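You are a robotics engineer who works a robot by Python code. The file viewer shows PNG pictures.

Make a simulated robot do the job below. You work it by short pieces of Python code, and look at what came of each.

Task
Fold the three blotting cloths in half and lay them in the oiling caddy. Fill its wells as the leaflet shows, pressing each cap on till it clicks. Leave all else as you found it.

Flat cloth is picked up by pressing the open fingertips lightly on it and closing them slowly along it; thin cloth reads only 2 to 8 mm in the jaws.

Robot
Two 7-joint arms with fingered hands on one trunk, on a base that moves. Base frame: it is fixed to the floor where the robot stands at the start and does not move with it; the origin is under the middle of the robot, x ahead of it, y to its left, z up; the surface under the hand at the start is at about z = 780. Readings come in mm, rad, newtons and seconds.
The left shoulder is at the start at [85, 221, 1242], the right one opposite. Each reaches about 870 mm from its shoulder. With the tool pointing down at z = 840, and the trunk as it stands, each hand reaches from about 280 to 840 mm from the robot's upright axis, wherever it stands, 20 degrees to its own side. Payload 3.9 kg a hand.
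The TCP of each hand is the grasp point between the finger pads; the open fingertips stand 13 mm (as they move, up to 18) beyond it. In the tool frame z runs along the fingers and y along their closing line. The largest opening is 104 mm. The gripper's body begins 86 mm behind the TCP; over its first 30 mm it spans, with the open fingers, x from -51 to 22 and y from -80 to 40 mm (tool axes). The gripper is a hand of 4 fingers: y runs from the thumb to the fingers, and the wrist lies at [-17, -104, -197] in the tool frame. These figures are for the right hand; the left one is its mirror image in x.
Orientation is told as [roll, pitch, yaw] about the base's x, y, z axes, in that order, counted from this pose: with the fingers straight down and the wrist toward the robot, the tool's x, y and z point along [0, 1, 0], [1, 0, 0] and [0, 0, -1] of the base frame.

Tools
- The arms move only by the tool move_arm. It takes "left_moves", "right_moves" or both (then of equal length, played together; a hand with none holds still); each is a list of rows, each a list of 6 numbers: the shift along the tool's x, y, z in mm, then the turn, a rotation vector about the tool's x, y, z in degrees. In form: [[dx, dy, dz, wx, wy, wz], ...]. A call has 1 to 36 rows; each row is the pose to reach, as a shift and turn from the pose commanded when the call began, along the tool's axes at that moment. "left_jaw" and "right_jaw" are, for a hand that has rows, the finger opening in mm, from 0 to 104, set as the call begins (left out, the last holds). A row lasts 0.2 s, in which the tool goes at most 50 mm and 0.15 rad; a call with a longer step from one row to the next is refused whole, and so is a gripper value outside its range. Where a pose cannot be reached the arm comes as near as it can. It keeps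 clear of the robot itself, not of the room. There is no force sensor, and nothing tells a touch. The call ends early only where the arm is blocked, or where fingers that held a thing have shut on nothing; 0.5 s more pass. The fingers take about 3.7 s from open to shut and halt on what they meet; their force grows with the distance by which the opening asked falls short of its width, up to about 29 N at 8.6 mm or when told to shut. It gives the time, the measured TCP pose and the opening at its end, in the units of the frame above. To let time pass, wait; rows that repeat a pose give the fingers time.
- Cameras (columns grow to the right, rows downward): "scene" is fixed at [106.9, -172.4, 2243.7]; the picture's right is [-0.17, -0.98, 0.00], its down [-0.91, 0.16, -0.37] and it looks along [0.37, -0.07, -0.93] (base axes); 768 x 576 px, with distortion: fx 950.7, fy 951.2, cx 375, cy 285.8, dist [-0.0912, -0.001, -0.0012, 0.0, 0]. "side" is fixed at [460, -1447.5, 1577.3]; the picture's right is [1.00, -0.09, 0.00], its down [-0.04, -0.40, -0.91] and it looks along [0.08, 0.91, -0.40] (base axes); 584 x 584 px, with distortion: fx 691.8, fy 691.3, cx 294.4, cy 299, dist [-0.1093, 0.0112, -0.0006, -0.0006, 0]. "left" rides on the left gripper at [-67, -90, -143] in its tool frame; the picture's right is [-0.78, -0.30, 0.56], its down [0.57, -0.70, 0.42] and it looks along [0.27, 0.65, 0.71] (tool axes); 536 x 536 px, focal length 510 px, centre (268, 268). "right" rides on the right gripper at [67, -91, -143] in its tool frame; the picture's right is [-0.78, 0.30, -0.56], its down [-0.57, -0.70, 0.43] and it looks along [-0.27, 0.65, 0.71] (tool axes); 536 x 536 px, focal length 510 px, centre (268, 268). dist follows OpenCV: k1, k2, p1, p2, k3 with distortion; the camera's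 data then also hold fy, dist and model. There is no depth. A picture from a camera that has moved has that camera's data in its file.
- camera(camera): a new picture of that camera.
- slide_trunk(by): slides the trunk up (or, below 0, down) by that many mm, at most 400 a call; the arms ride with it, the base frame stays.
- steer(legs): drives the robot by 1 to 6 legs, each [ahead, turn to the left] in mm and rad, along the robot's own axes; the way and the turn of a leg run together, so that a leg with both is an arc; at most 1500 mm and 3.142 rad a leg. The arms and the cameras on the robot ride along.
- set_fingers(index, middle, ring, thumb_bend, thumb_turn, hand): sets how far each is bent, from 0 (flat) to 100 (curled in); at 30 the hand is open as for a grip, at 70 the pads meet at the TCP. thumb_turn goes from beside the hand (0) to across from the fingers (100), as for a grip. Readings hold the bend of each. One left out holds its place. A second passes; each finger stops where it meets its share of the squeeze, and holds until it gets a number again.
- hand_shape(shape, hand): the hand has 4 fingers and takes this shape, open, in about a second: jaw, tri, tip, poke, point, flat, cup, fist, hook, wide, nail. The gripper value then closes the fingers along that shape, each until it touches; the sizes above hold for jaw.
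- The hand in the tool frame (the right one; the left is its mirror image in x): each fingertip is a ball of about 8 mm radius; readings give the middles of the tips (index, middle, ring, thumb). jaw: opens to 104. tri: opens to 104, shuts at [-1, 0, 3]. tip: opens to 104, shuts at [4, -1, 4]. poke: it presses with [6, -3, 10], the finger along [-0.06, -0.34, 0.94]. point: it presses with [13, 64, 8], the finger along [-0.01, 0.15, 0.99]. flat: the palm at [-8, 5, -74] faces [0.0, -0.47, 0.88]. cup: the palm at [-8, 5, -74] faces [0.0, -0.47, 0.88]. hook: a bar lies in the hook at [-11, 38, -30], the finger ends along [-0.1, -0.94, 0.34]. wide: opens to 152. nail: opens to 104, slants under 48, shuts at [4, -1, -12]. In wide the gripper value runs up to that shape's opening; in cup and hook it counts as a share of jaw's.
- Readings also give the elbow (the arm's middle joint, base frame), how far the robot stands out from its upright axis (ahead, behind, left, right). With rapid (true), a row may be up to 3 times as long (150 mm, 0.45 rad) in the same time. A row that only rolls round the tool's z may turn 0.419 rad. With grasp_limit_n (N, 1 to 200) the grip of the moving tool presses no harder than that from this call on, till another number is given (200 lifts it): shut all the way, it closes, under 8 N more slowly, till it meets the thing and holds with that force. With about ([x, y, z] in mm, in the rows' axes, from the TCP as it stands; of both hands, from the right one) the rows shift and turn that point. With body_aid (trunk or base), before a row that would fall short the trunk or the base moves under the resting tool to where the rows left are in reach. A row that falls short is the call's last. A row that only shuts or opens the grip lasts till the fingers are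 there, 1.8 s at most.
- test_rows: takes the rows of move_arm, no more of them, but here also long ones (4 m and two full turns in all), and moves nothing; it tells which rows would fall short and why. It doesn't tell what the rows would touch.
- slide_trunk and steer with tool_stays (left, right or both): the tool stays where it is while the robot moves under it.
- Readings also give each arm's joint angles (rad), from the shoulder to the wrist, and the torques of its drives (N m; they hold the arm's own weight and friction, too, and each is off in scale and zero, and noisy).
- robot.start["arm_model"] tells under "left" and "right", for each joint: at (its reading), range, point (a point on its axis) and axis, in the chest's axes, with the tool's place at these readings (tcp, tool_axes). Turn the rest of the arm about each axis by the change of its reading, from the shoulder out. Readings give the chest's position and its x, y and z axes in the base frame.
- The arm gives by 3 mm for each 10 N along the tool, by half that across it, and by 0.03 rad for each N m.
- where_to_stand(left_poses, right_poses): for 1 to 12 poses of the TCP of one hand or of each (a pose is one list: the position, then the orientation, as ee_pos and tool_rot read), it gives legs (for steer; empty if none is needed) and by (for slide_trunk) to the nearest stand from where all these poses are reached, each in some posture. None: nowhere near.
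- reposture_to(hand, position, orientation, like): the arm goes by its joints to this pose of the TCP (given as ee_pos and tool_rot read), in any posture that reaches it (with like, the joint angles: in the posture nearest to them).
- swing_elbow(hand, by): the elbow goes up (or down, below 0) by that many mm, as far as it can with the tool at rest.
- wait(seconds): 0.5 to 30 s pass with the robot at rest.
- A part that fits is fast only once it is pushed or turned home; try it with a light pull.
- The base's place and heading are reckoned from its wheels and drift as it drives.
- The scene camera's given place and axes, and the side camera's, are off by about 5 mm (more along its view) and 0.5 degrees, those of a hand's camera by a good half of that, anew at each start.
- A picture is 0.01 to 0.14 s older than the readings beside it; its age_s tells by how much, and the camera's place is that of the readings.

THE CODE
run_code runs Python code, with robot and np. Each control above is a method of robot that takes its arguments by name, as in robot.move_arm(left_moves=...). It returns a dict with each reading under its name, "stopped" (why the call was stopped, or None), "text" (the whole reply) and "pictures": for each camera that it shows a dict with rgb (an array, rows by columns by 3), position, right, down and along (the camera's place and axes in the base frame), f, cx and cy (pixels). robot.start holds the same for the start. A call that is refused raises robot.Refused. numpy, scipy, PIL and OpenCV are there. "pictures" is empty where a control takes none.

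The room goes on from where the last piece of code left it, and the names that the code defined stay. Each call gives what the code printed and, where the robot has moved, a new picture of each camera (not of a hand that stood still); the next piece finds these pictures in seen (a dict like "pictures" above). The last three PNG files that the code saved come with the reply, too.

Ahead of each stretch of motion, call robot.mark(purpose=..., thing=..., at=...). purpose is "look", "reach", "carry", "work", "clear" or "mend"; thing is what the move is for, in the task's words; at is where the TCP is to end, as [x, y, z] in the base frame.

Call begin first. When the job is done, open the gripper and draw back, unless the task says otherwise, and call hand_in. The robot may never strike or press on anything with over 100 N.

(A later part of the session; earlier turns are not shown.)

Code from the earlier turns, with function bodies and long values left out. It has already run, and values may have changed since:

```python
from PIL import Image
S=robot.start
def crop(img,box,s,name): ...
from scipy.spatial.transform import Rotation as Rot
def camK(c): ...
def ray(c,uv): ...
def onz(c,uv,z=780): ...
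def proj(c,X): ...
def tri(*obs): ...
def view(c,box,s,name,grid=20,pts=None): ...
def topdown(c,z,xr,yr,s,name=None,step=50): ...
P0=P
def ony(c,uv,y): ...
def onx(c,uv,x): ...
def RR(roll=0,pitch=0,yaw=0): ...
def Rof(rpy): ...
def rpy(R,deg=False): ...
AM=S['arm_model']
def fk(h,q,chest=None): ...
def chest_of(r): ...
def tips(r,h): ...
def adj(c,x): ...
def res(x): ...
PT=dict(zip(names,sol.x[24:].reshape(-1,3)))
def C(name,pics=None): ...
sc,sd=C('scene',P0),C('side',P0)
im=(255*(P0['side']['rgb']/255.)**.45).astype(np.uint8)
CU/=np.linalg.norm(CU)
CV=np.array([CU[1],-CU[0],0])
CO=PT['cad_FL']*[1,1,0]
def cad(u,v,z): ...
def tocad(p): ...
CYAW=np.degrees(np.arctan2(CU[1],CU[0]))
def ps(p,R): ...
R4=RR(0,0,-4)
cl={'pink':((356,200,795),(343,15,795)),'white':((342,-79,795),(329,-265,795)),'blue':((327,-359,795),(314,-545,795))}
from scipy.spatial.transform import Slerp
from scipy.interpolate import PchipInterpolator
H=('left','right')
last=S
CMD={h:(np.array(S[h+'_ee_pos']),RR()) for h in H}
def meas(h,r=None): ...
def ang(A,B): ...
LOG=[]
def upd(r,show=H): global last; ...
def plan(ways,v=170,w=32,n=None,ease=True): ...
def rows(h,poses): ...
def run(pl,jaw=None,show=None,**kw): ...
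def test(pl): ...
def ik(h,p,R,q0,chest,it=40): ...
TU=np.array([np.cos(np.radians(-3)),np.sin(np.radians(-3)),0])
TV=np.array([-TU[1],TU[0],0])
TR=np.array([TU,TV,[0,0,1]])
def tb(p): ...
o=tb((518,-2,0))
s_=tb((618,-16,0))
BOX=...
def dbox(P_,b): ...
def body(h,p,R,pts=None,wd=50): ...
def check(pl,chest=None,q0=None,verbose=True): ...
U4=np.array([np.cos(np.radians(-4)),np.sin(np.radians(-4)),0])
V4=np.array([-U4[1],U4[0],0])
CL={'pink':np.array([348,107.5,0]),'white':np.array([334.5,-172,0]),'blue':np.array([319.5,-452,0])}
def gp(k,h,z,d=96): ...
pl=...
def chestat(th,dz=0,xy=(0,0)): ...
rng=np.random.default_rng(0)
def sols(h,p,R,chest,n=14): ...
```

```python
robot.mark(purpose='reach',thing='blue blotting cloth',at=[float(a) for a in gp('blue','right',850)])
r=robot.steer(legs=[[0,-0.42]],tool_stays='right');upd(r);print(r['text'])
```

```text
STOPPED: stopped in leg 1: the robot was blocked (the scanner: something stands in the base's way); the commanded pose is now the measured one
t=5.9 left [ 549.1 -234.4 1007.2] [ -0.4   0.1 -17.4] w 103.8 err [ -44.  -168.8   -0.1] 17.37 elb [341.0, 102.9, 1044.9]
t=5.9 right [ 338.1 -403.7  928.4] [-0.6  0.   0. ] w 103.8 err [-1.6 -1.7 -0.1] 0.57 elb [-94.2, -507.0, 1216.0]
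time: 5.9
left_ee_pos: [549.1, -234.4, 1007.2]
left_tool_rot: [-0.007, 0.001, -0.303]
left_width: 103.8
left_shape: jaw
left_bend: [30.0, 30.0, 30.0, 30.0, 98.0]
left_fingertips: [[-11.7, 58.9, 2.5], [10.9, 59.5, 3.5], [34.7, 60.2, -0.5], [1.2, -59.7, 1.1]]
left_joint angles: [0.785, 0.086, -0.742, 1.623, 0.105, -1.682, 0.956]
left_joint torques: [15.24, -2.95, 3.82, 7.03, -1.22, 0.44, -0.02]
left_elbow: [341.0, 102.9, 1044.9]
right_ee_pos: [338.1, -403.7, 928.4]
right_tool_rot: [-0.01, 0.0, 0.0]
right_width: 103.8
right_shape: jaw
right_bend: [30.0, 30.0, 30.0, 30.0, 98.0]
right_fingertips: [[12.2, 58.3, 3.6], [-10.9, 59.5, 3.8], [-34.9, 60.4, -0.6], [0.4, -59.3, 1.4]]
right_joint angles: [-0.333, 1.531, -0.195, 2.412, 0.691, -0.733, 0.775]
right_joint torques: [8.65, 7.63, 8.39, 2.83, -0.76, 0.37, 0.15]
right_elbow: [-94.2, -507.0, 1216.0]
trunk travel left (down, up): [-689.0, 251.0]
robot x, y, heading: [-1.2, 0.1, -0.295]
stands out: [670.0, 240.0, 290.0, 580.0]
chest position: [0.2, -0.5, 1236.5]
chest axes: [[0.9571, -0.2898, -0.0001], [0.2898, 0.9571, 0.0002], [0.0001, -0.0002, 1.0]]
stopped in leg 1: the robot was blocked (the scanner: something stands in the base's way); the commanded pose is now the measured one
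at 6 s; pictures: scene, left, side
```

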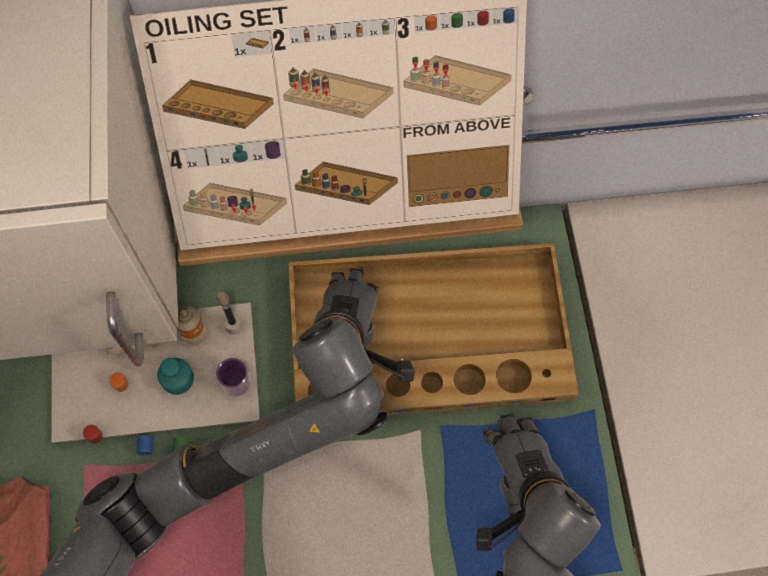

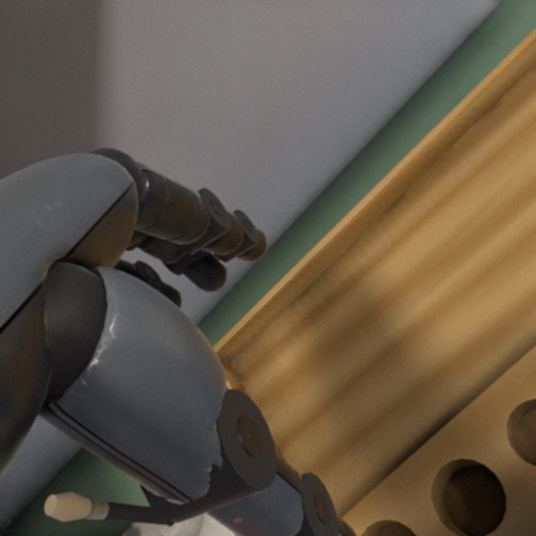

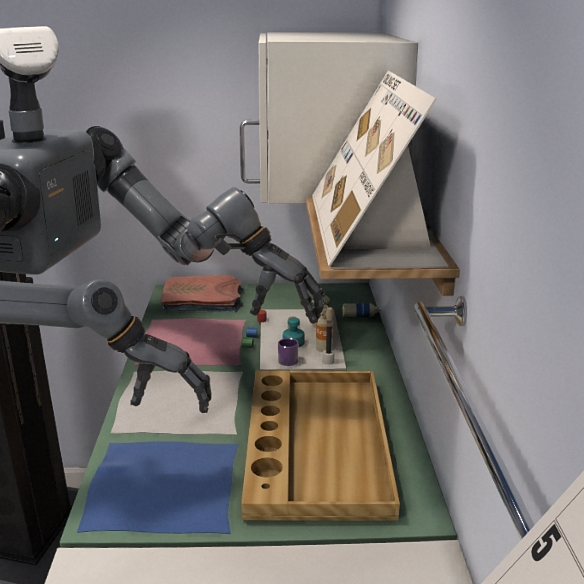

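```python
for h in H: CMD[h]=meas(h)
P1={k:v for k,v in seen.items()}
pl=plan({'left':[((420,-310,930),RR(0,0,-9)),(gp('blue','left',840),R4),(gp('blue','left',795),R4)],'right':[((322,-510,895),RR(0,0,-3)),(gp('blue','right',840),R4),(gp('blue','right',795),R4)]})
check(pl);test(pl)
def tp(h,u,z,v0=160,d=96): return cad(u,v0+(-d if h=='left' else d),z)
RT=RR(0,-25,CYAW)
pl=plan({h:[(gp('blue',h,840),R4),(gp('blue',h,795),R4),(gp('blue',h,940),R4),(tp(h,238,940),RT),(tp(h,238,890),RT),(tp(h,130,805),RT)] for h in H})
check(pl);test(pl)
```

```text
left N 13 ikerr 0.3 q [0.63, -0.37, -1.35, 1.0, -0.12, -1.54, 1.74] elb [ 223.9   13.7 1022.5] {'shelf': (62, 0)}
right N 13 ikerr 0.1 q [-0.24, 1.36, -0.42, 1.89, 0.88, -0.41, 0.36] elb [ -93.4 -498.5 1163.8] {}
arm-arm (13, 12)
test 13 every row is in reach
left fingertips at the last pose, as now bent (base frame): [[384.0, -372.0, 792.0], [387.0, -349.0, 791.0], [388.0, -325.0, 795.0], [266.0, -351.0, 794.0]]
right fingertips at the last pose, as now bent (base frame): [[372.0, -540.0, 792.0], [372.0, -563.0, 791.0], [370.0, -587.0, 795.0], [253.0, -543.0, 794.0]]
left N 37 ikerr 0.0 q [0.59, 0.19, -1.09, 1.14, -0.52, -1.1, 1.66] elb [ 309.3  151.2 1004.9] {'shelf': (49, 28), 'table': (57, 36)}
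right N 37 ikerr 0.3 q [0.32, 0.51, -0.61, 1.33, -0.12, -0.37, 0.84] elb [  82.9 -383.6  998.6] {'shelf': (54, 28), 'table': (57, 36)}
arm-arm (13, 11)
test 37 every row is in reach
left fingertips at the last pose, as now bent (base frame): [[675.0, -209.0, 827.0], [678.0, -186.0, 827.0], [679.0, -162.0, 830.0], [567.0, -186.0, 779.0]]
right fingertips at the last pose, as now bent (base frame): [[659.0, -376.0, 827.0], [658.0, -399.0, 827.0], [654.0, -423.0, 831.0], [549.0, -378.0, 779.0]]
at 6 s; pictures: scene, side
```

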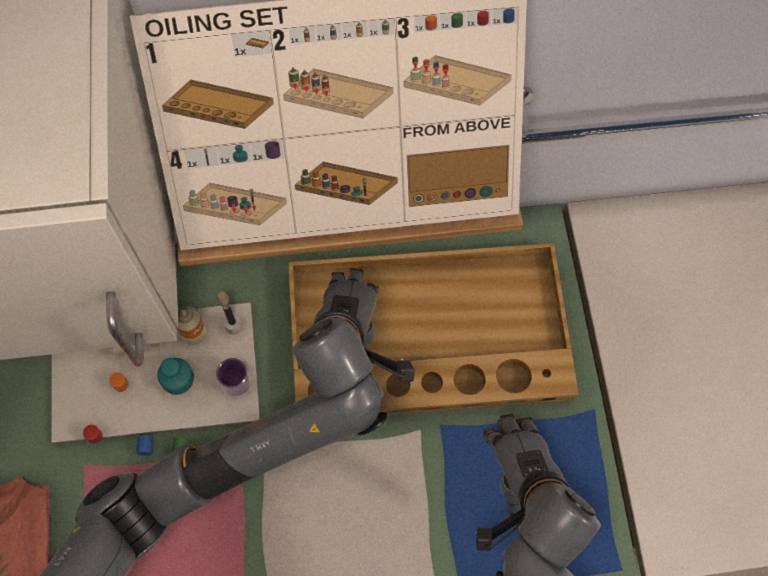

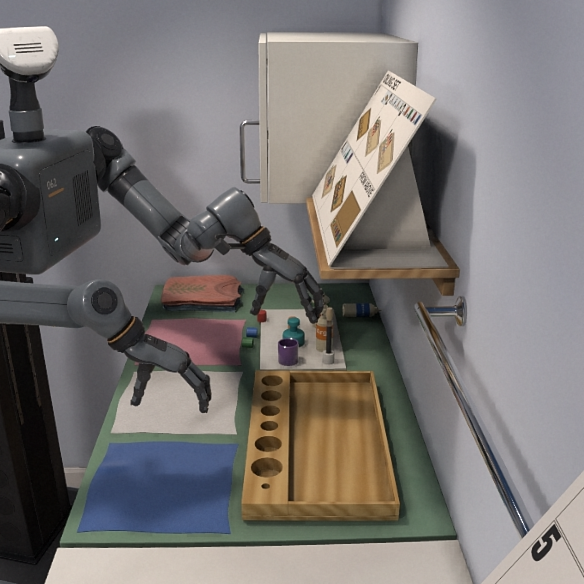

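```python
robot.mark(purpose='reach',thing='blue blotting cloth',at=[float(a) for a in gp('blue','right',798)])
pl=plan({'left':[((420,-310,930),RR(0,0,-9)),(gp('blue','left',840),R4),(gp('blue','left',810),R4)],'right':[((322,-510,895),RR(0,0,-3)),(gp('blue','right',840),R4),(gp('blue','right',810),R4)]})
r=run(pl,jaw=50)
for h in H: print(r[h+'_fingertips'],r[h+'_bend'],r[h+'_joint angles'],r[h+'_joint torques'],tips(r,h))
print(r['chest position'])
```

```text
t=8.8 left [ 326.  -356.   809.7] [-0.2 -0.2 -4. ] w 50.5 err [-0.2  0.2 -0.3] 0.32 elb [315.1, -8.9, 1109.0]
t=8.8 right [ 312.3 -547.4  809.8] [ 0.   0.  -3.8] w 49.3 err [-0.5  0.4 -0.2] 0.22 elb [-94.9, -501.1, 1177.0]
[[-9.8, 33.2, 3.2], [10.1, 32.7, 4.0], [32.6, 32.9, 0.1], [0.0, -34.0, 3.2]] [51.0, 50.0, 50.0, 51.0, 100.0] [1.185, -0.23, -1.735, 1.21, 0.604, -1.522, 2.147] [10.62, -2.43, 6.67, 2.95, -1.37, -0.42, -0.12] [[ 358.4 -368.1  806.7]
 [ 359.3 -348.2  805.8]
 [ 361.1 -325.8  809.6]
 [ 292.1 -353.6  806.4]]
[[9.3, 32.2, 4.3], [-11.0, 33.2, 3.6], [-31.9, 32.1, -0.2], [-0.3, -33.8, 3.3]] [51.0, 51.0, 50.0, 51.0, 100.0] [-0.269, 1.41, -0.389, 1.923, 0.902, -0.408, 0.374] [9.36, 10.67, 9.04, 2.01, -0.59, 0.53, 0.13] [[ 345.  -540.2  805.5]
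 [ 344.7 -560.6  806.2]
 [ 342.2 -581.3  810. ]
 [ 278.6 -545.5  806.5]]
[-0.0, -0.4, 1236.5]
at 9 s; pictures: scene, right, left, side
```

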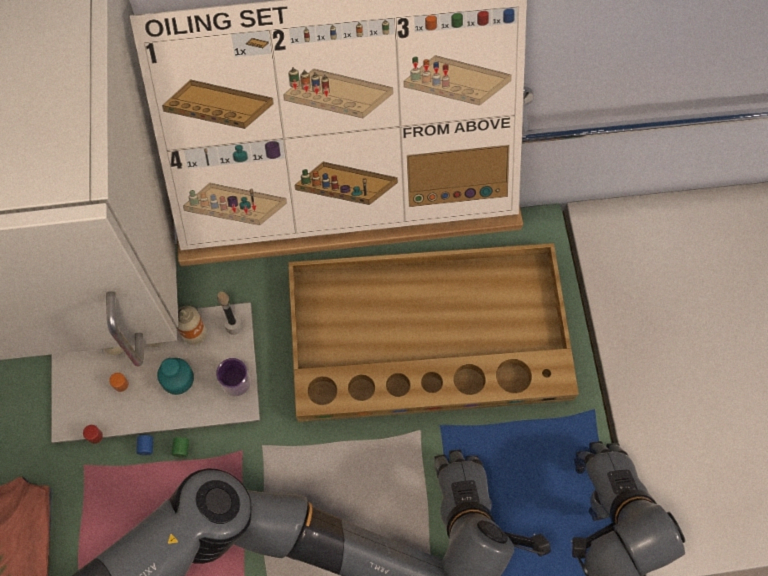

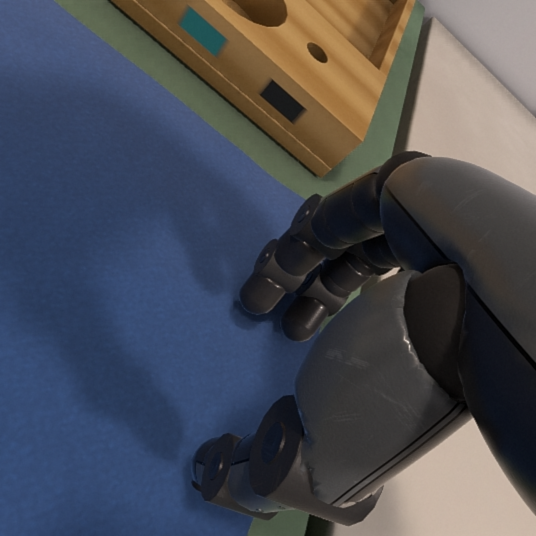

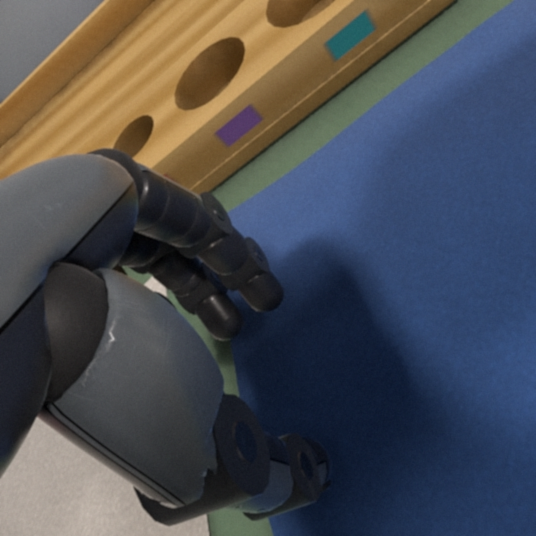

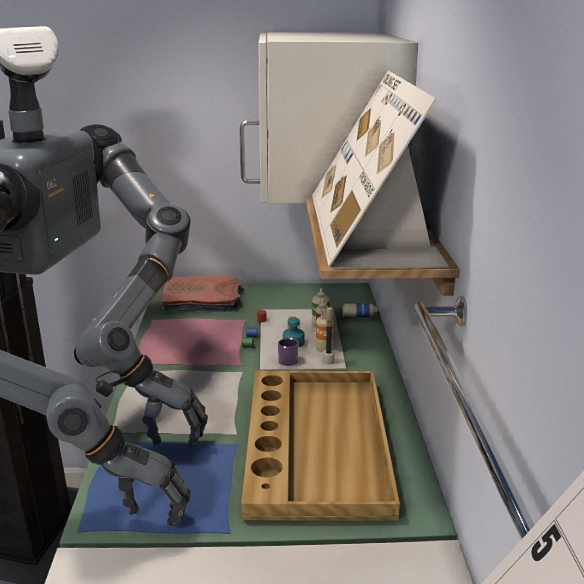

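```python
P2=dict(seen);r2=dict(last)
view(C('side'),(70,390,260,545),6,'a.png',10,np.vstack([proj(C('side'),tips(last,h)) for h in H]))
a=topdown(seen['right'],781,(270,530),(-620,-300),2.2);b=topdown(seen['left'],781,(270,530),(-620,-300),2.2)
Image.fromarray(np.hstack([b,a])).save('b.png')
print('R brush well',onz(seen['right'],(317.5,52),816.5),PT['w_brush'],'cadFR',onz(seen['right'],(363,142),816.5),onz(seen['right'],(319,177),781),PT['cad_FR'])
print('L purple',onz(seen['left'],(210,74),816.5),PT['w_purple'])
```

```text
R brush well [ 498.9 -520.9  816.5] [ 499.1 -513.   816.8] cadFR [ 456.2 -562.6  816.5] [ 456.7 -561.2  781. ] [ 457.5 -553.9  815.8]
L purple [ 495.1 -396.1  816.5] [ 510.1 -391.7  816.5]
at 9 s; pictures: a.png, b.png
```

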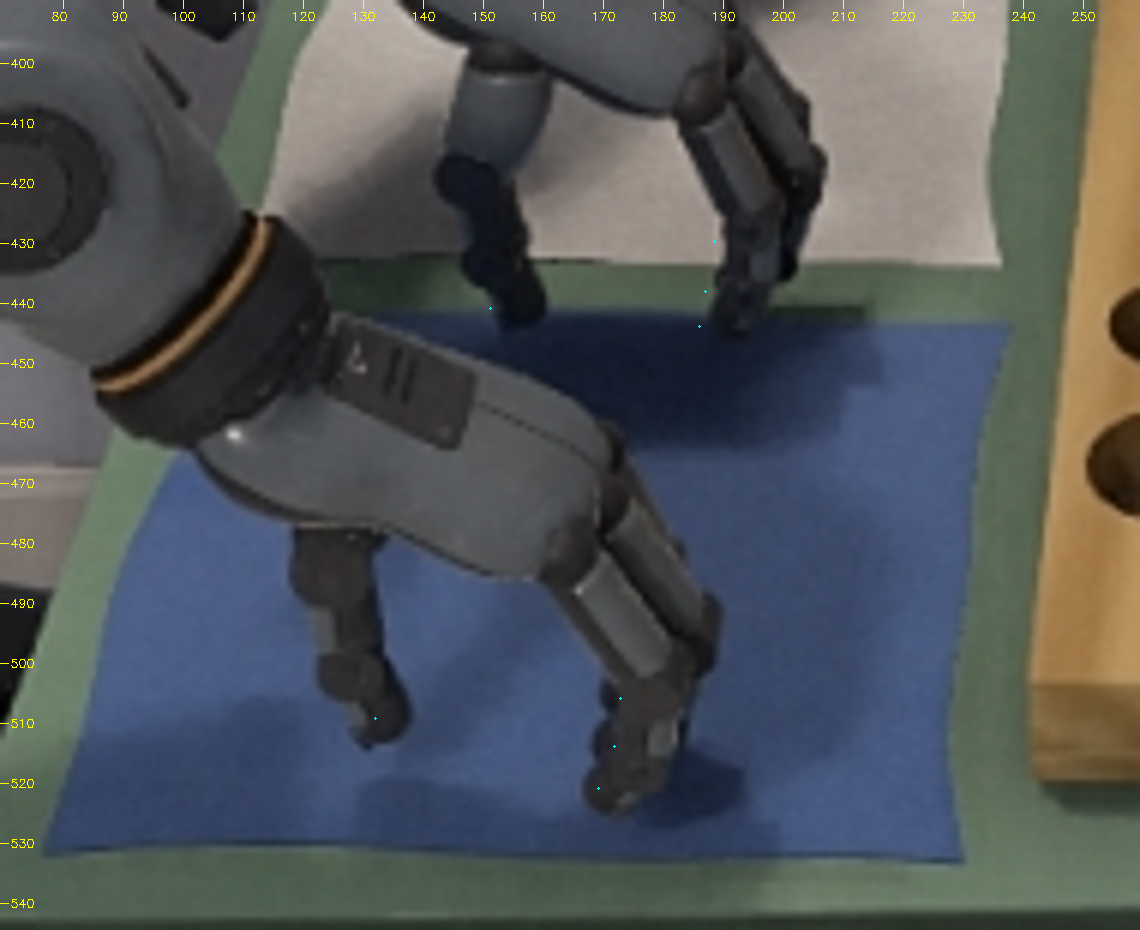

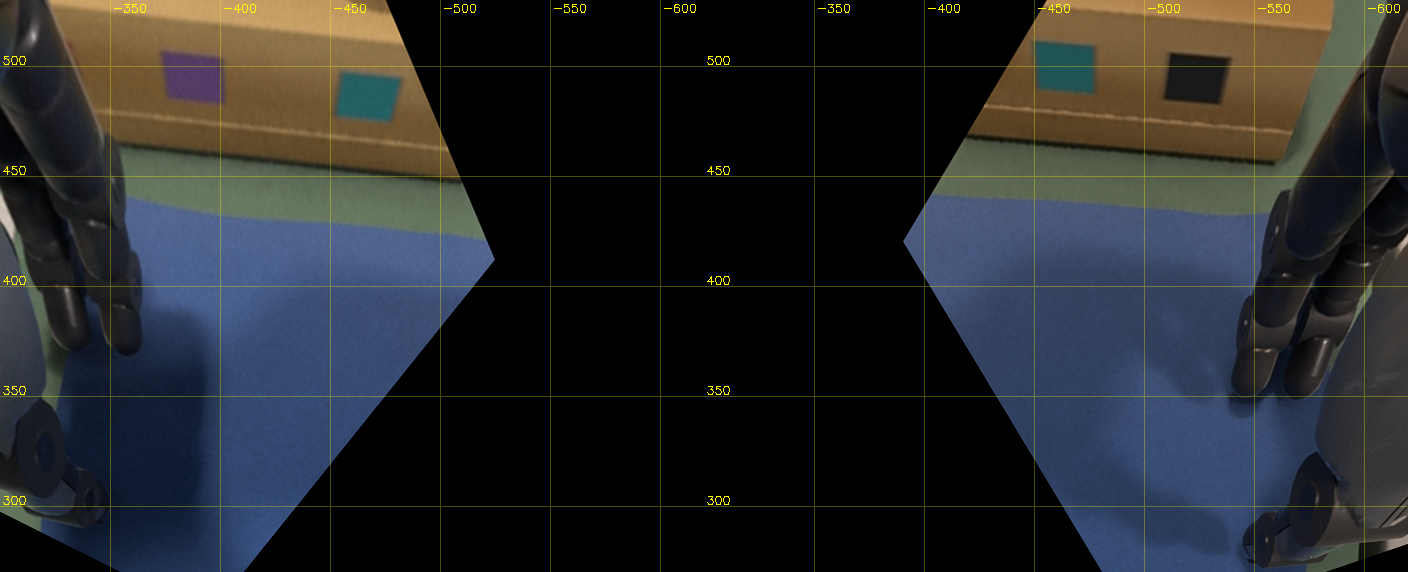

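```python
G={'left':np.array([317.5,-360,0]),'right':np.array([309.5,-554,0])}
def Z(z): return np.array([0,0,z],float)
def info(hs=H):
    for h in hs: print(h,last[h+'_fingertips'],last[h+'_bend'],'tq',last[h+'_joint torques'])
pl=plan({h:[(G[h]+Z(800),R4),(G[h]+Z(791),R4)] for h in H},v=35)
r=run(pl);info()
```

```text
t=10.0 left [ 318.5 -359.   802.7] [-0.1 -0.2 -4. ] w 50.5 err [ 1.   1.  11.7] 0.26 elb [308.1, -13.1, 1106.2]
t=10.0 right [ 309.3 -554.   797.8] [ 0.   0.  -3.8] w 49.3 err [-0.2  0.   6.8] 0.22 elb [-93.0, -500.1, 1170.9]
left [[-9.8, 33.2, 3.2], [10.1, 32.7, 4.0], [32.6, 32.9, 0.1], [0.0, -34.0, 3.2]] [51.0, 50.0, 50.0, 51.0, 100.0] tq [11.06, -4.34, 6.15, 2.55, -1.3, -0.42, 0.03]
right [[9.3, 32.2, 4.3], [-11.0, 33.2, 3.6], [-31.9, 32.1, -0.2], [-0.3, -33.8, 3.3]] [51.0, 51.0, 50.0, 51.0, 100.0] tq [8.41, 10.03, 9.11, 2.31, -0.62, 0.51, 0.15]
at 10 s; pictures: scene, right, left, side
```

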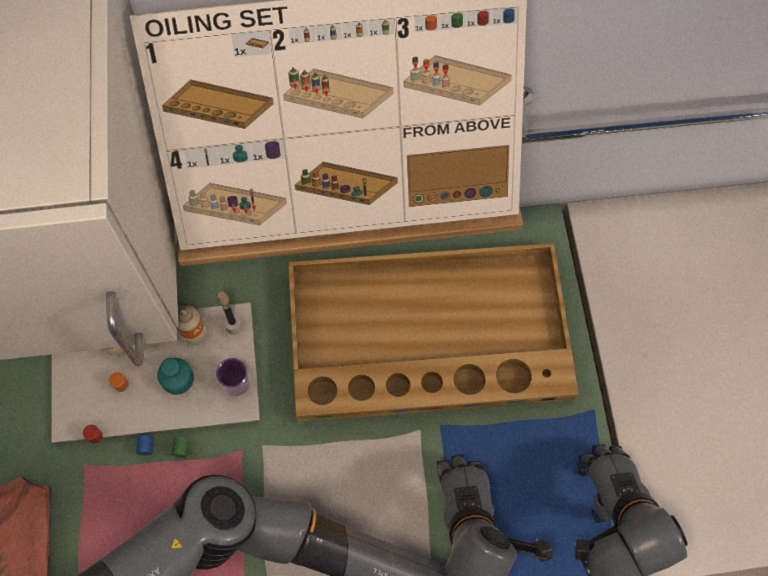

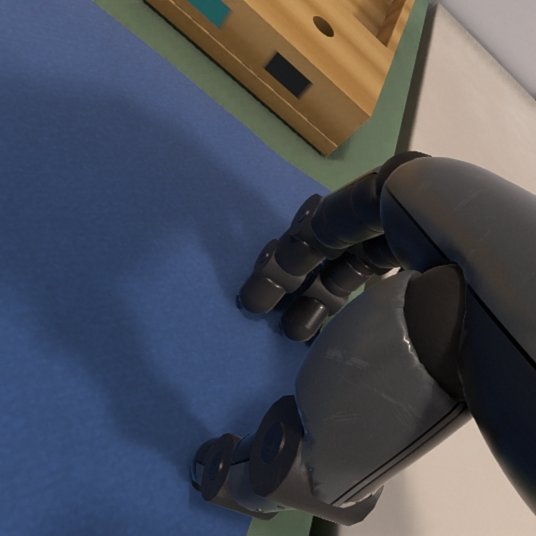

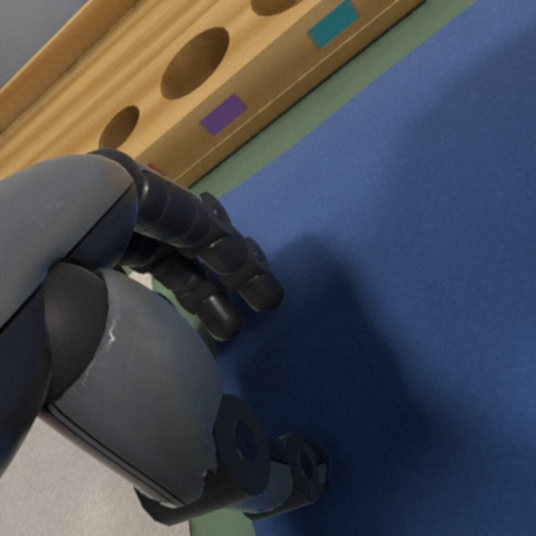

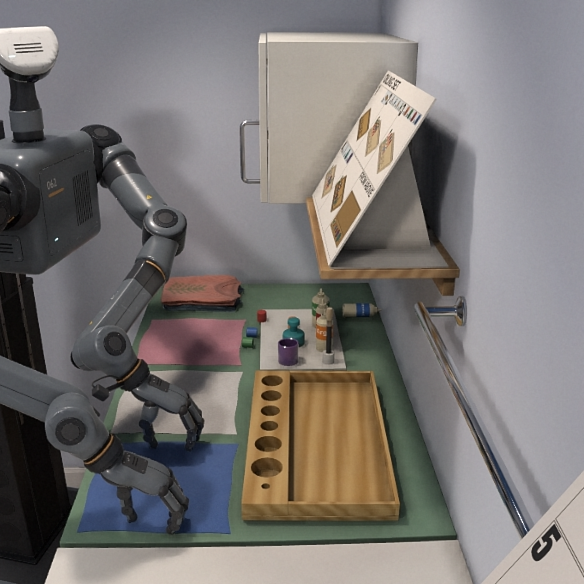

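```python
print(r['text']);print(len(pl['left']),[p for p,R in pl['left']],[p for p,R in pl['right']]);print(r.keys())
```

```text
time: 10.0
left_ee_pos: [318.5, -359.0, 802.7]
left_tool_rot: [-0.002, -0.004, -0.07]
left_width: 50.5
left_shape: jaw
left_bend: [51.0, 50.0, 50.0, 51.0, 100.0]
left_fingertips: [[-9.8, 33.2, 3.2], [10.1, 32.7, 4.0], [32.6, 32.9, 0.1], [0.0, -34.0, 3.2]]
left_joint angles: [1.171, -0.26, -1.749, 1.176, 0.6, -1.515, 2.152]
left_joint torques: [11.06, -4.34, 6.15, 2.55, -1.3, -0.42, 0.03]
left_elbow: [308.1, -13.1, 1106.2]
left hand out of reach, approached as far as the arm can: row 4 (row 4: the arm would meet the robot's body; short by 6.0 mm and 0.0 rad)
right_ee_pos: [309.3, -554.0, 797.8]
right_tool_rot: [0.0, 0.0, -0.066]
right_width: 49.3
right_shape: jaw
right_bend: [51.0, 51.0, 50.0, 51.0, 100.0]
right_fingertips: [[9.3, 32.2, 4.3], [-11.0, 33.2, 3.6], [-31.9, 32.1, -0.2], [-0.3, -33.8, 3.3]]
right_joint angles: [-0.25, 1.391, -0.419, 1.885, 0.916, -0.387, 0.34]
right_joint torques: [8.41, 10.03, 9.11, 2.31, -0.62, 0.51, 0.15]
right_elbow: [-93.0, -500.1, 1170.9]
left joints allow a turn about the tool's z of: [1.92, 0.0]
right joints allow a turn about the tool's z of: [0.349, 0.0]
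trunk travel left (down, up): [-689.0, 251.0]
robot x, y, heading: [-1.2, 0.1, -0.295]
stands out: [520.0, 240.0, 300.0, 570.0]
chest position: [0.1, -0.6, 1236.5]
chest axes: [[0.9571, -0.2898, -0.0001], [0.2898, 0.9571, 0.0002], [0.0, -0.0003, 1.0]]
6 [array([ 324.3, -357. ,  808.9]), array([ 321. , -358.5,  806.4]), array([ 317.8, -359.9,  802. ]), array([ 317.5, -360. ,  797. ]), array([ 317.5, -360. ,  793.1]), array([ 317.5, -360. ,  791. ])] [array([ 312.1, -549.1,  808.9]), array([ 310.8, -551.5,  806.4]), array([ 309.6, -553.8,  802. ]), array([ 309.5, -554. ,  797. ]), array([ 309.5, -554. ,  793.1]), array([ 309.5, -554. ,  791. ])]
dict_keys(['stopped', 'text', 'time', 'left_ee_pos', 'left_tool_rot', 'left_width', 'left_shape', 'left_bend', 'left_fingertips', 'left_joint angles', 'left_joint torques', 'left_elbow', 'left hand out of reach, approached as far as the arm can', 'right_ee_pos', 'right_tool_rot', 'right_width', 'right_shape', 'right_bend', 'right_fingertips', 'right_joint angles', 'right_joint torques', 'right_elbow', "left joints allow a turn about the tool's z of", "right joints allow a turn about the tool's z of", 'trunk travel left (down, up)', 'robot x, y, heading', 'stands out', 'chest position', 'chest axes', 'pictures'])
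at 10 s; pictures: none, as the robot has not moved
```

```python
def short(r): return [k+': '+str(r[k]) for k in r if 'out of reach' in k or 'fall short' in k]
def run(pl,jaw=None,show=None,**kw):
    hs=list(pl);N=len(pl[hs[0]]);nb=int(np.ceil(N/36));sz=int(np.ceil(N/nb))
    for i in range(0,N,sz):
        a={h+'_moves':rows(h,pl[h][i:i+sz]) for h in hs}
        if jaw is not None and i==0:
            for h in hs:
                j=jaw.get(h) if isinstance(jaw,dict) else jaw
                if j is not None: a[h+'_jaw']=float(j)
        r=robot.move_arm(**a,**kw)
        for h in hs: CMD[h]=pl[h][i:i+sz][-1]
        upd(r,hs if show is None else show)
        if r['stopped'] or short(r):
            print(short(r))
            for h in hs: CMD[h]=meas(h)
            raise RuntimeError('move ended early')
    return r
for h in H: CMD[h]=meas(h)
pl=plan({h:[(G[h]+Z(789),R4)] for h in H},v=35);test(pl)
for dz in(0,-30,-60):
    print(dz);check(pl,chestat(-16.85,dz))
print(robot.where_to_stand(left_poses=[ps(G['left']+Z(788),R4)])['text'])
```

```text
test 4 left hand would fall short: row 2, 3, 4 (row 2: the arm would meet the robot's body; short by 6.0 mm and 0.0 rad; the last pose is in reach with the trunk moved by -50.0 mm; with body_aid the robot looks for a place from which the rows are in reach)
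left fingertips at the last pose, as now bent (base frame): [[350.0, -372.0, 785.0], [351.0, -351.0, 785.0], [353.0, -330.0, 789.0], [283.0, -357.0, 786.0]]
right fingertips at the last pose, as now bent (base frame): [[342.0, -546.0, 785.0], [342.0, -567.0, 785.0], [340.0, -588.0, 789.0], [276.0, -551.0, 786.0]]
0
left N 4 ikerr 0.1 q [1.15, -0.29, -1.77, 1.12, 0.6, -1.48, 2.15] elb [ 299.6  -15.9 1100.7] {'table': (69, 3)}
right N 4 ikerr 0.0 q [-0.24, 1.37, -0.44, 1.86, 0.91, -0.39, 0.33] elb [ -92.4 -498.5 1163.1] {'table': (69, 3)}
arm-arm (16, 2)
-30
left N 4 ikerr 0.0 q [1.19, -0.25, -1.71, 1.22, 0.61, -1.55, 2.14] elb [ 312.5  -13.1 1081.1] {'table': (69, 3)}
right N 4 ikerr 0.0 q [-0.29, 1.46, -0.37, 1.93, 0.95, -0.39, 0.37] elb [ -95.2 -503.5 1160.6] {'table': (69, 3)}
arm-arm (16, 2)
-60
left N 4 ikerr 0.1 q [1.23, -0.21, -1.65, 1.3, 0.63, -1.61, 2.13] elb [ 322.9  -11.2 1061.6] {'table': (69, 3)}
right N 4 ikerr 0.1 q [-0.36, 1.56, -0.29, 2.0, 1.0, -0.37, 0.41] elb [ -94.9 -507.  1162.4] {'table': (69, 3)}
arm-arm (16, 2)
legs: [[0.0, -1.571], [75.0, 0.0], [0.0, 1.571]]
by: -100.0
at 10 s; pictures: scene, side
```

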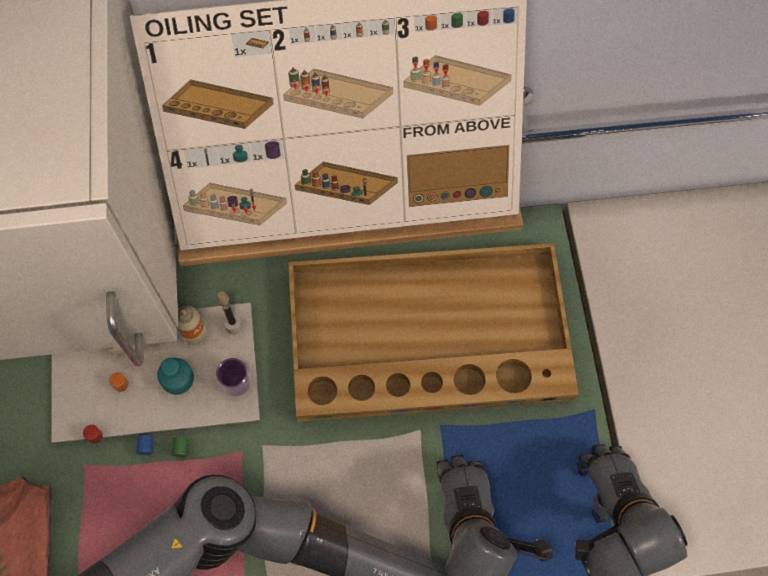

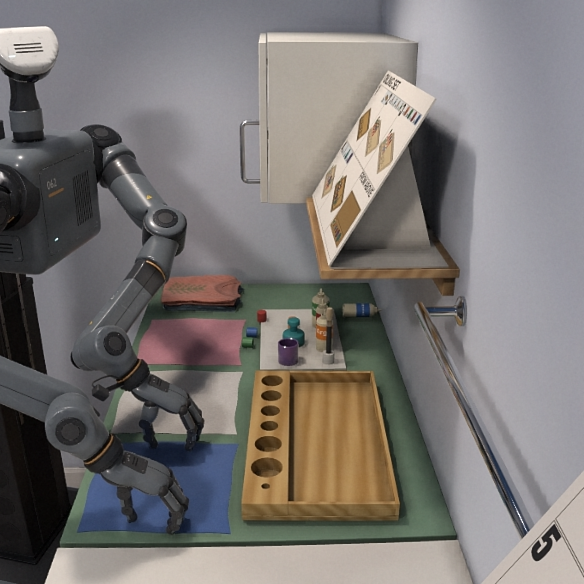

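```python
r=upd(robot.slide_trunk(by=-50,tool_stays='both'));print(r['chest position'],r['left_joint angles']);info()
for h in H: CMD[h]=meas(h)
pl=plan({h:[(G[h]+Z(792),R4)] for h in H},v=30);test(pl)
r=run(pl);info()
```

```text
t=11.4 left [ 318.8 -359.2  802.8] [-0.1 -0.2 -4.1] w 50.5 err [ 0.3 -0.2  0.1] 0.11 elb [325.0, -9.8, 1075.3]
t=11.4 right [ 309.2 -554.2  797.7] [ 0.   0.  -3.8] w 49.6 err [-0.1 -0.2 -0.1] 0.0 elb [-96.1, -506.9, 1170.0]
[0.1, -0.3, 1188.4] [1.236, -0.204, -1.656, 1.311, 0.625, -1.616, 2.135]
left [[-9.8, 33.2, 3.2], [10.1, 32.7, 4.0], [32.6, 32.9, 0.1], [0.0, -34.0, 3.2]] [51.0, 50.0, 50.0, 51.0, 100.0] tq [11.45, -2.94, 6.73, 1.9, -1.37, -0.22, -0.01]
right [[9.3, 32.2, 4.3], [-11.0, 33.2, 3.6], [-31.9, 32.1, -0.2], [-0.3, -33.8, 3.3]] [51.0, 51.0, 50.0, 51.0, 100.0] tq [9.14, 9.8, 8.52, 0.33, -0.47, 0.39, 0.11]
test 4 every row is in reach
left fingertips at the last pose, as now bent (base frame): [[349.0, -372.0, 788.0], [351.0, -351.0, 788.0], [352.0, -330.0, 792.0], [283.0, -357.0, 789.0]]
right fingertips at the last pose, as now bent (base frame): [[342.0, -546.0, 788.0], [342.0, -567.0, 788.0], [340.0, -588.0, 792.0], [276.0, -551.0, 789.0]]
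t=12.7 left [ 317.2 -359.1  792.5] [-0.1  0.2 -4.1] w 50.5 err [-0.3  0.9  0.5] 0.29 elb [326.0, -16.0, 1082.0]
t=12.7 right [ 310.7 -553.6  796.8] [-0.3 -0.3 -4.2] w 50.2 err [1.2 0.4 4.8] 0.44 elb [-96.9, -506.0, 1164.1]
left [[-9.8, 33.2, 3.2], [10.1, 32.7, 4.0], [32.6, 32.9, 0.1], [0.0, -34.0, 3.2]] [51.0, 51.0, 50.0, 51.0, 100.0] tq [10.69, -2.82, 6.12, 1.71, -1.15, -0.2, -0.05]
right [[9.3, 32.2, 4.3], [-11.3, 32.5, 3.5], [-31.9, 32.1, -0.2], [0.5, -34.9, 2.9]] [51.0, 52.0, 50.0, 50.0, 100.0] tq [4.17, 8.06, 5.41, 0.67, -0.16, 0.01, 0.13]
at 13 s; pictures: scene, left, side
```

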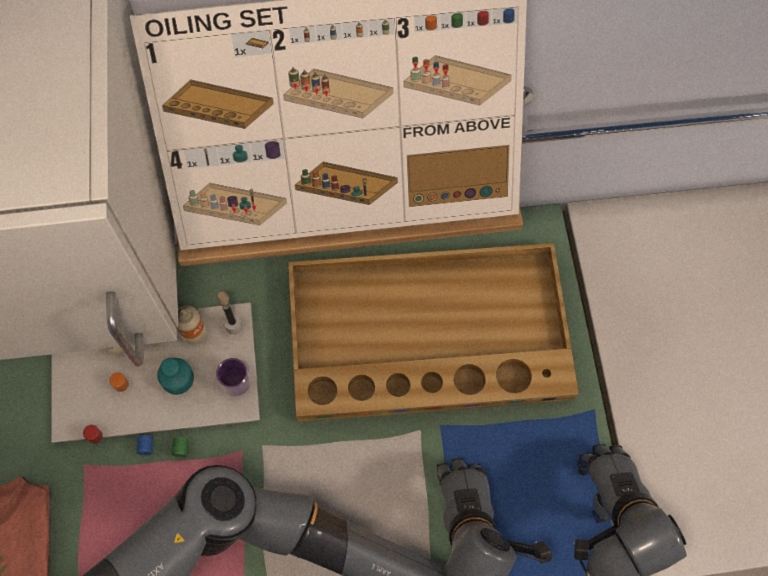

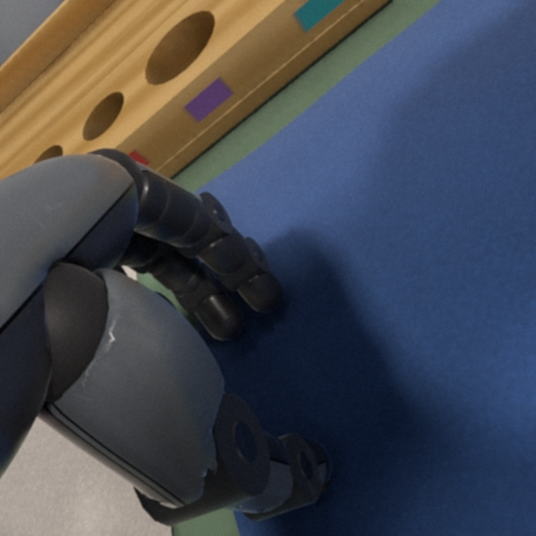

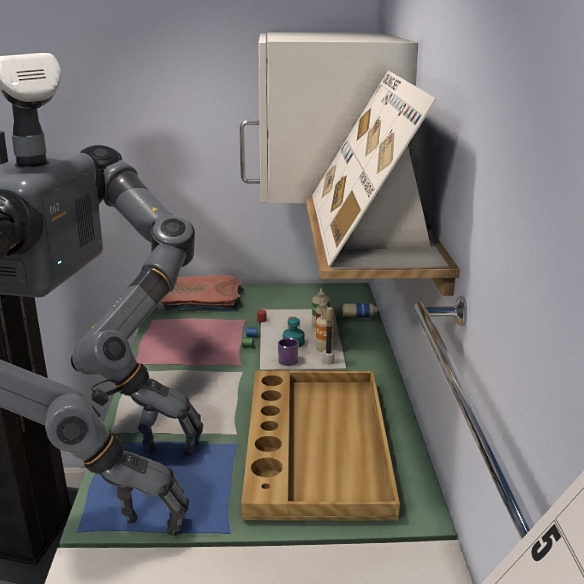

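```python
robot.mark(purpose='work',thing='blue blotting cloth (pinch its middle line and lift to fold it)',at=[float(a) for a in G['right']+Z(935)])
r=run({'left':[(G['left']+Z(790.5),R4)]*2,'right':[(G['right']+Z(795),R4)]*2});info()
r=run({h:[CMD[h]]*10 for h in H},jaw=0);info()
```

```text
t=13.5 left [ 317.  -359.3  792.3] [ 0.   0.1 -4. ] w 50.5 err [-0.5  0.7  1.8] 0.12 elb [324.9, -16.0, 1082.0]
t=13.5 right [ 310.1 -553.8  797.3] [-0.2 -0.3 -4.3] w 49.3 err [0.6 0.2 2.3] 0.47 elb [-97.2, -506.0, 1165.0]
left [[-9.8, 33.2, 3.2], [10.1, 32.7, 4.0], [32.6, 32.9, 0.1], [0.0, -34.0, 3.2]] [51.0, 51.0, 50.0, 51.0, 100.0] tq [10.74, -2.67, 6.06, 1.91, -0.96, 0.18, 0.04]
right [[9.3, 32.2, 4.3], [-11.3, 32.5, 3.5], [-31.9, 32.1, -0.2], [0.4, -33.8, 3.9]] [51.0, 51.0, 50.0, 51.0, 100.0] tq [5.99, 8.68, 6.98, 1.45, -0.26, 0.29, 0.17]
STOPPED: stopped in row 1 (right hand): the held thing left the tool; the commanded pose is now the measured one
t=17.1 left [ 317.  -359.8  793.1] [-0.1  0.2 -4.1] w 2.8 err [-0.5  0.2  2.6] 0.29 elb [324.9, -16.0, 1082.0]
t=17.1 right [ 311.  -553.6  798.2] [-0.1 -0.2 -4.2] w 0.0 err [1.5 0.4 3.2] 0.31 elb [-97.0, -505.9, 1166.0]
[]
Traceback (most recent call last):
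  File "code19", line 4, in <module>
    r=run({h:[CMD[h]]*10 for h in H},jaw=0);info()
  File "code17", line 17, in run
    raise RuntimeError('move ended early')
RuntimeError: move ended early
at 17 s; pictures: scene, right, left, side
```

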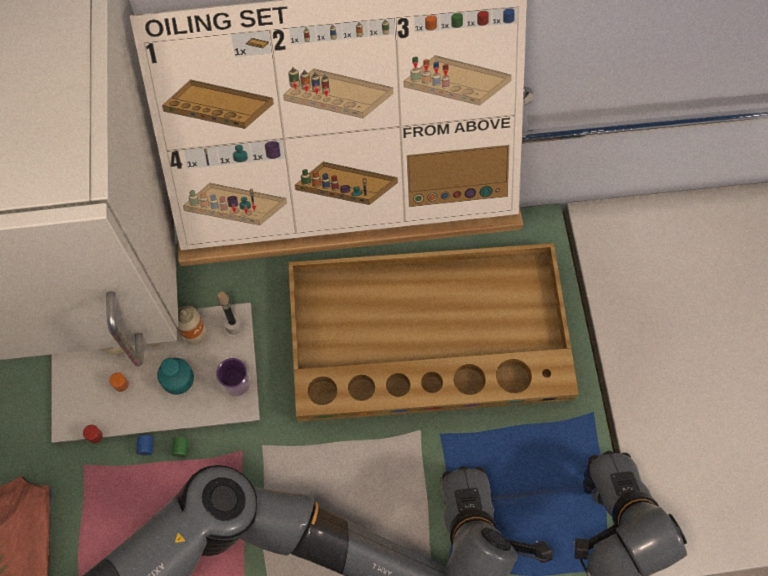

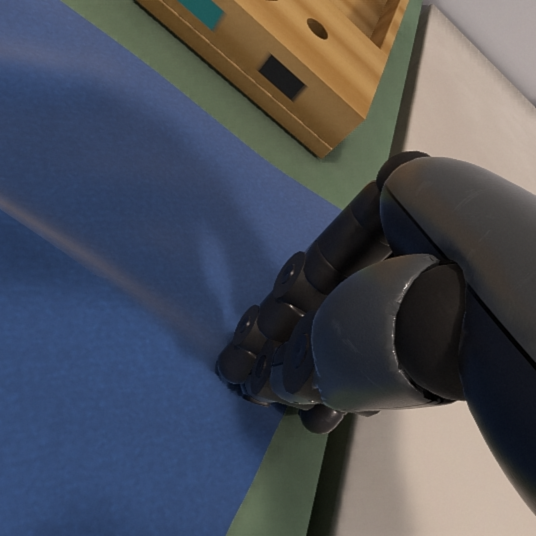

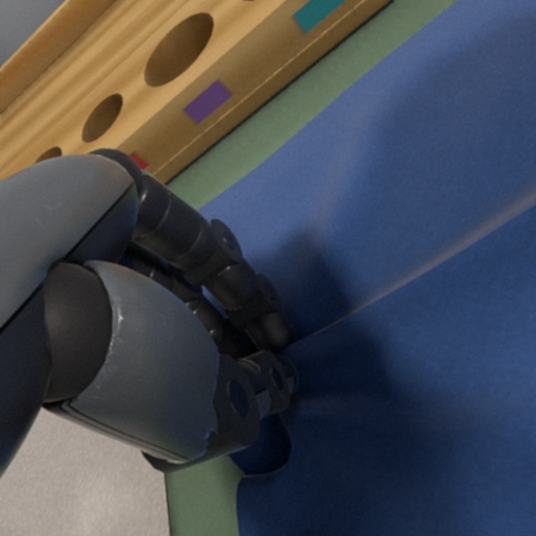

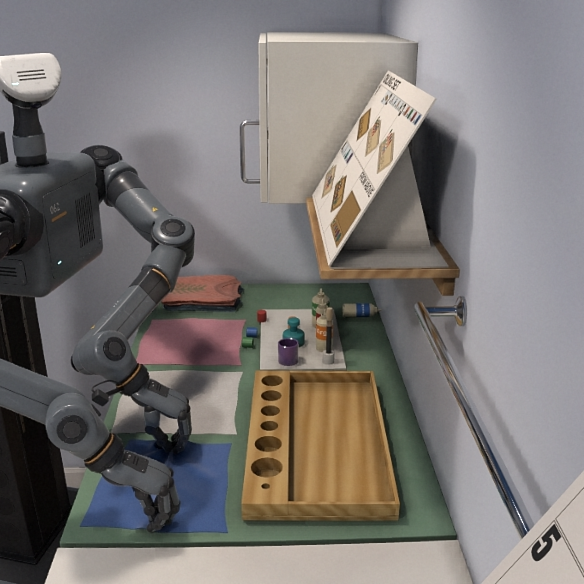

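```python
info()
def bright(c,g=.6): return (255*(c['rgb']/255.)**g).astype(np.uint8)
def hv(h,box=(150,220,420,520),s=3.2,name=None,g=.6,pts=None):
    view(bright(seen[h],g),box,s,name or h+'.png',20,None if pts is None else proj(seen[h],pts))
hv('right',pts=tips(last,'right'));hv('left',(120,220,390,520),pts=tips(last,'left'))
view(bright(seen['side']),(70,400,260,545),6,'a.png',10)
a=topdown(C('side'),781,(170,470),(-620,-300),2.2);b=topdown(C('scene'),781,(170,470),(-620,-300),2.2)
Image.fromarray(np.hstack([b,a])).save('a.png')
```

```text
left [[-7.8, 11.0, 1.7], [10.2, 2.9, 4.3], [30.4, 3.7, 1.3], [-1.4, -3.4, -0.2]] [70.0, 71.0, 71.0, 69.0, 100.0] tq [10.39, -2.03, 5.69, 2.15, -0.74, -0.05, -0.08]
right [[6.9, 0.9, 3.7], [-10.2, 12.6, 4.7], [-28.7, 0.2, -0.2], [-4.0, 1.1, 2.4]] [71.0, 66.0, 72.0, 33.0, 100.0] tq [6.32, 9.76, 7.24, 0.92, -0.29, 0.12, 0.12]
at 17 s; pictures: right.png, left.png, a.png
```

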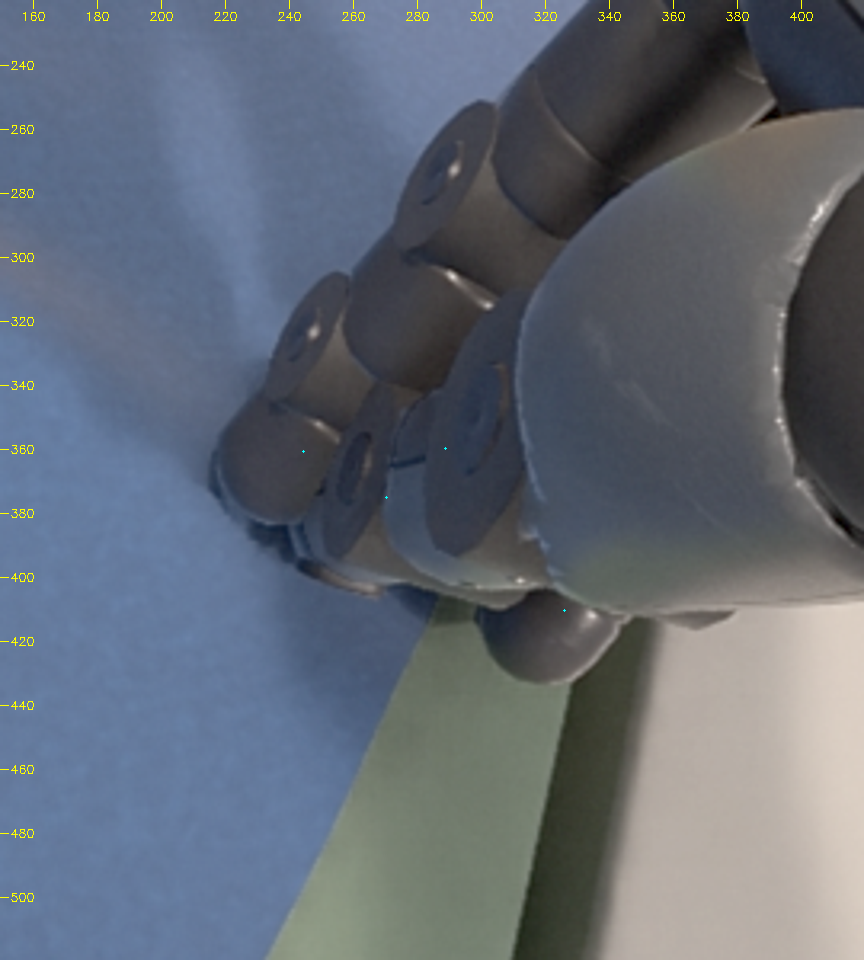

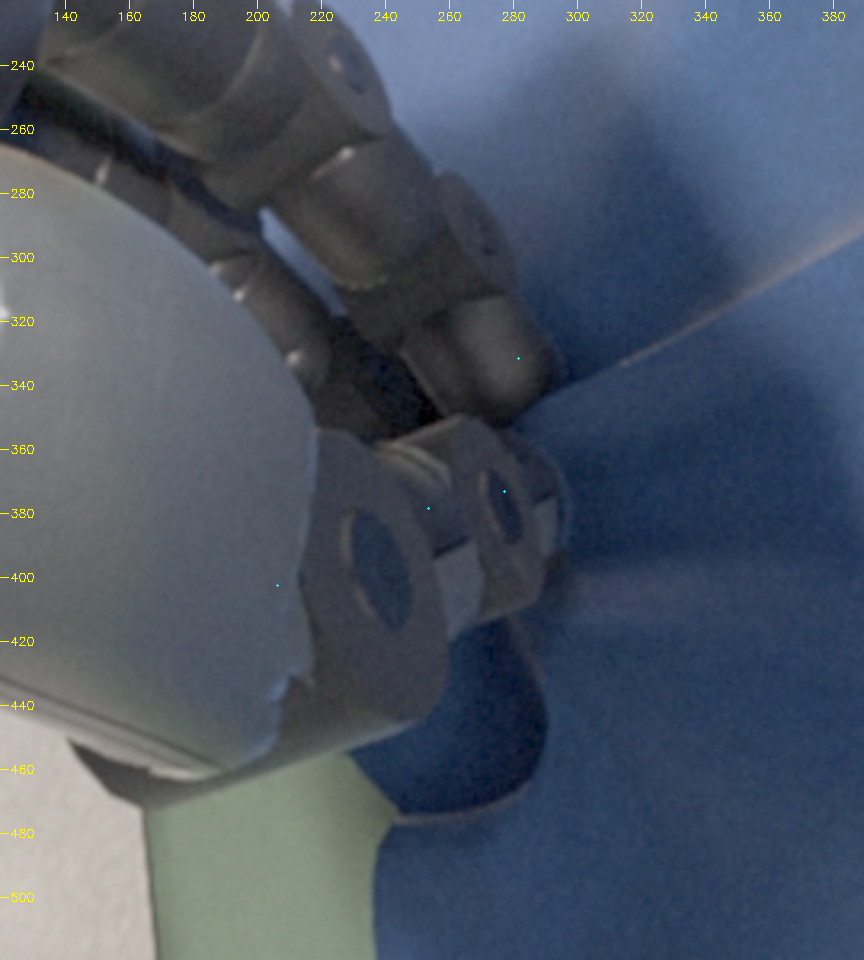

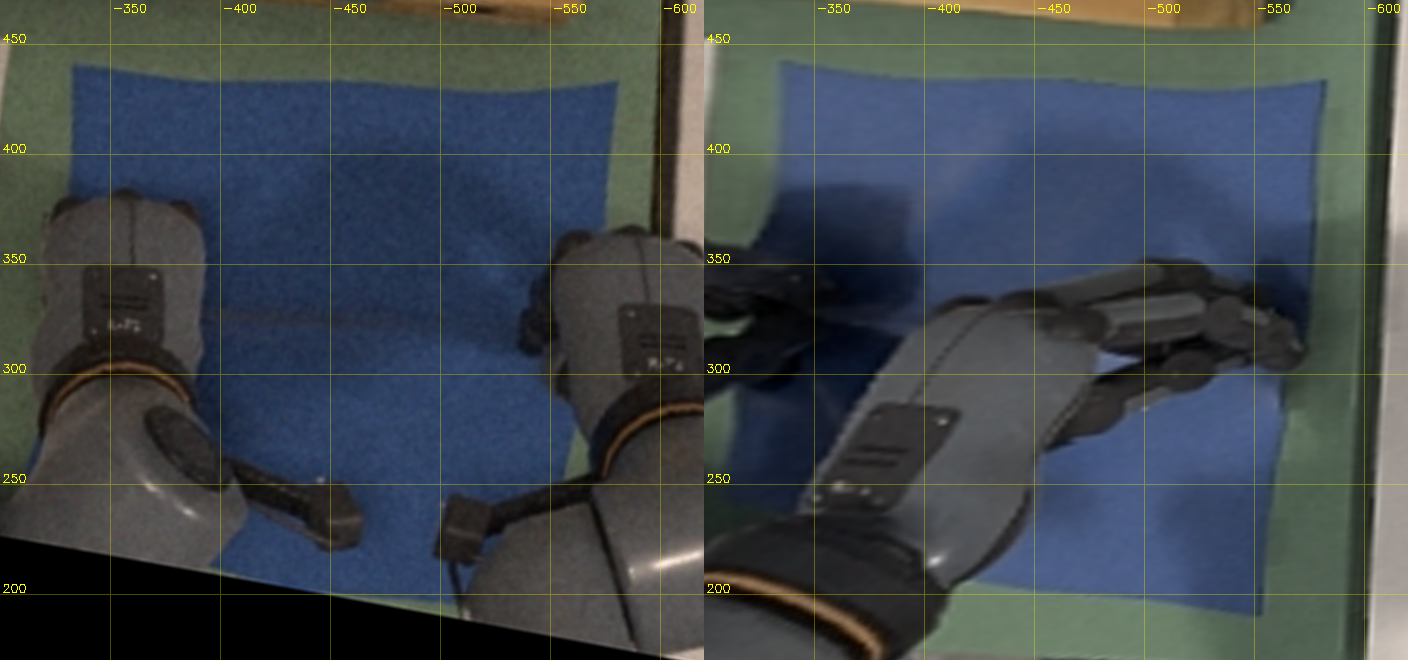

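```python
for z in(783,790,800): print(z,onz(seen['right'],(0,200),z),onz(seen['right'],(110,272),z),onz(seen['right'],(190,325),z),'| L',onz(seen['left'],(536,195),z),onz(seen['left'],(380,295),z))
a=topdown(dict(seen['right'],rgb=bright(seen['right'])),783,(250,470),(-620,-300),2.2);b=topdown(dict(seen['left'],rgb=bright(seen['left'])),783,(250,470),(-620,-300),2.2)
Image.fromarray(np.hstack([b,a])).save('a.png')
view(bright(seen['side']),(70,400,260,545),6,'b.png',10)
view(bright(P0['side']),(115,375,225,420),12,'c.png',10)
```

```text
783 [ 325.8 -451.1  783. ] [ 323.2 -492.8  783. ] [ 320.8 -526.9  783. ] | L [ 314.4 -461.4  783. ] [ 319.9 -403.7  783. ]
790 [ 321.3 -452.4  790. ] [ 318.8 -492.2  790. ] [ 316.6 -524.8  790. ] | L [ 310.2 -459.5  790. ] [ 315.4 -404.4  790. ]
800 [ 314.9 -454.2  800. ] [ 312.6 -491.4  800. ] [ 310.5 -521.9  800. ] | L [ 304.2 -456.7  800. ] [ 309.  -405.4  800. ]
at 17 s; pictures: a.png, b.png, c.png
```

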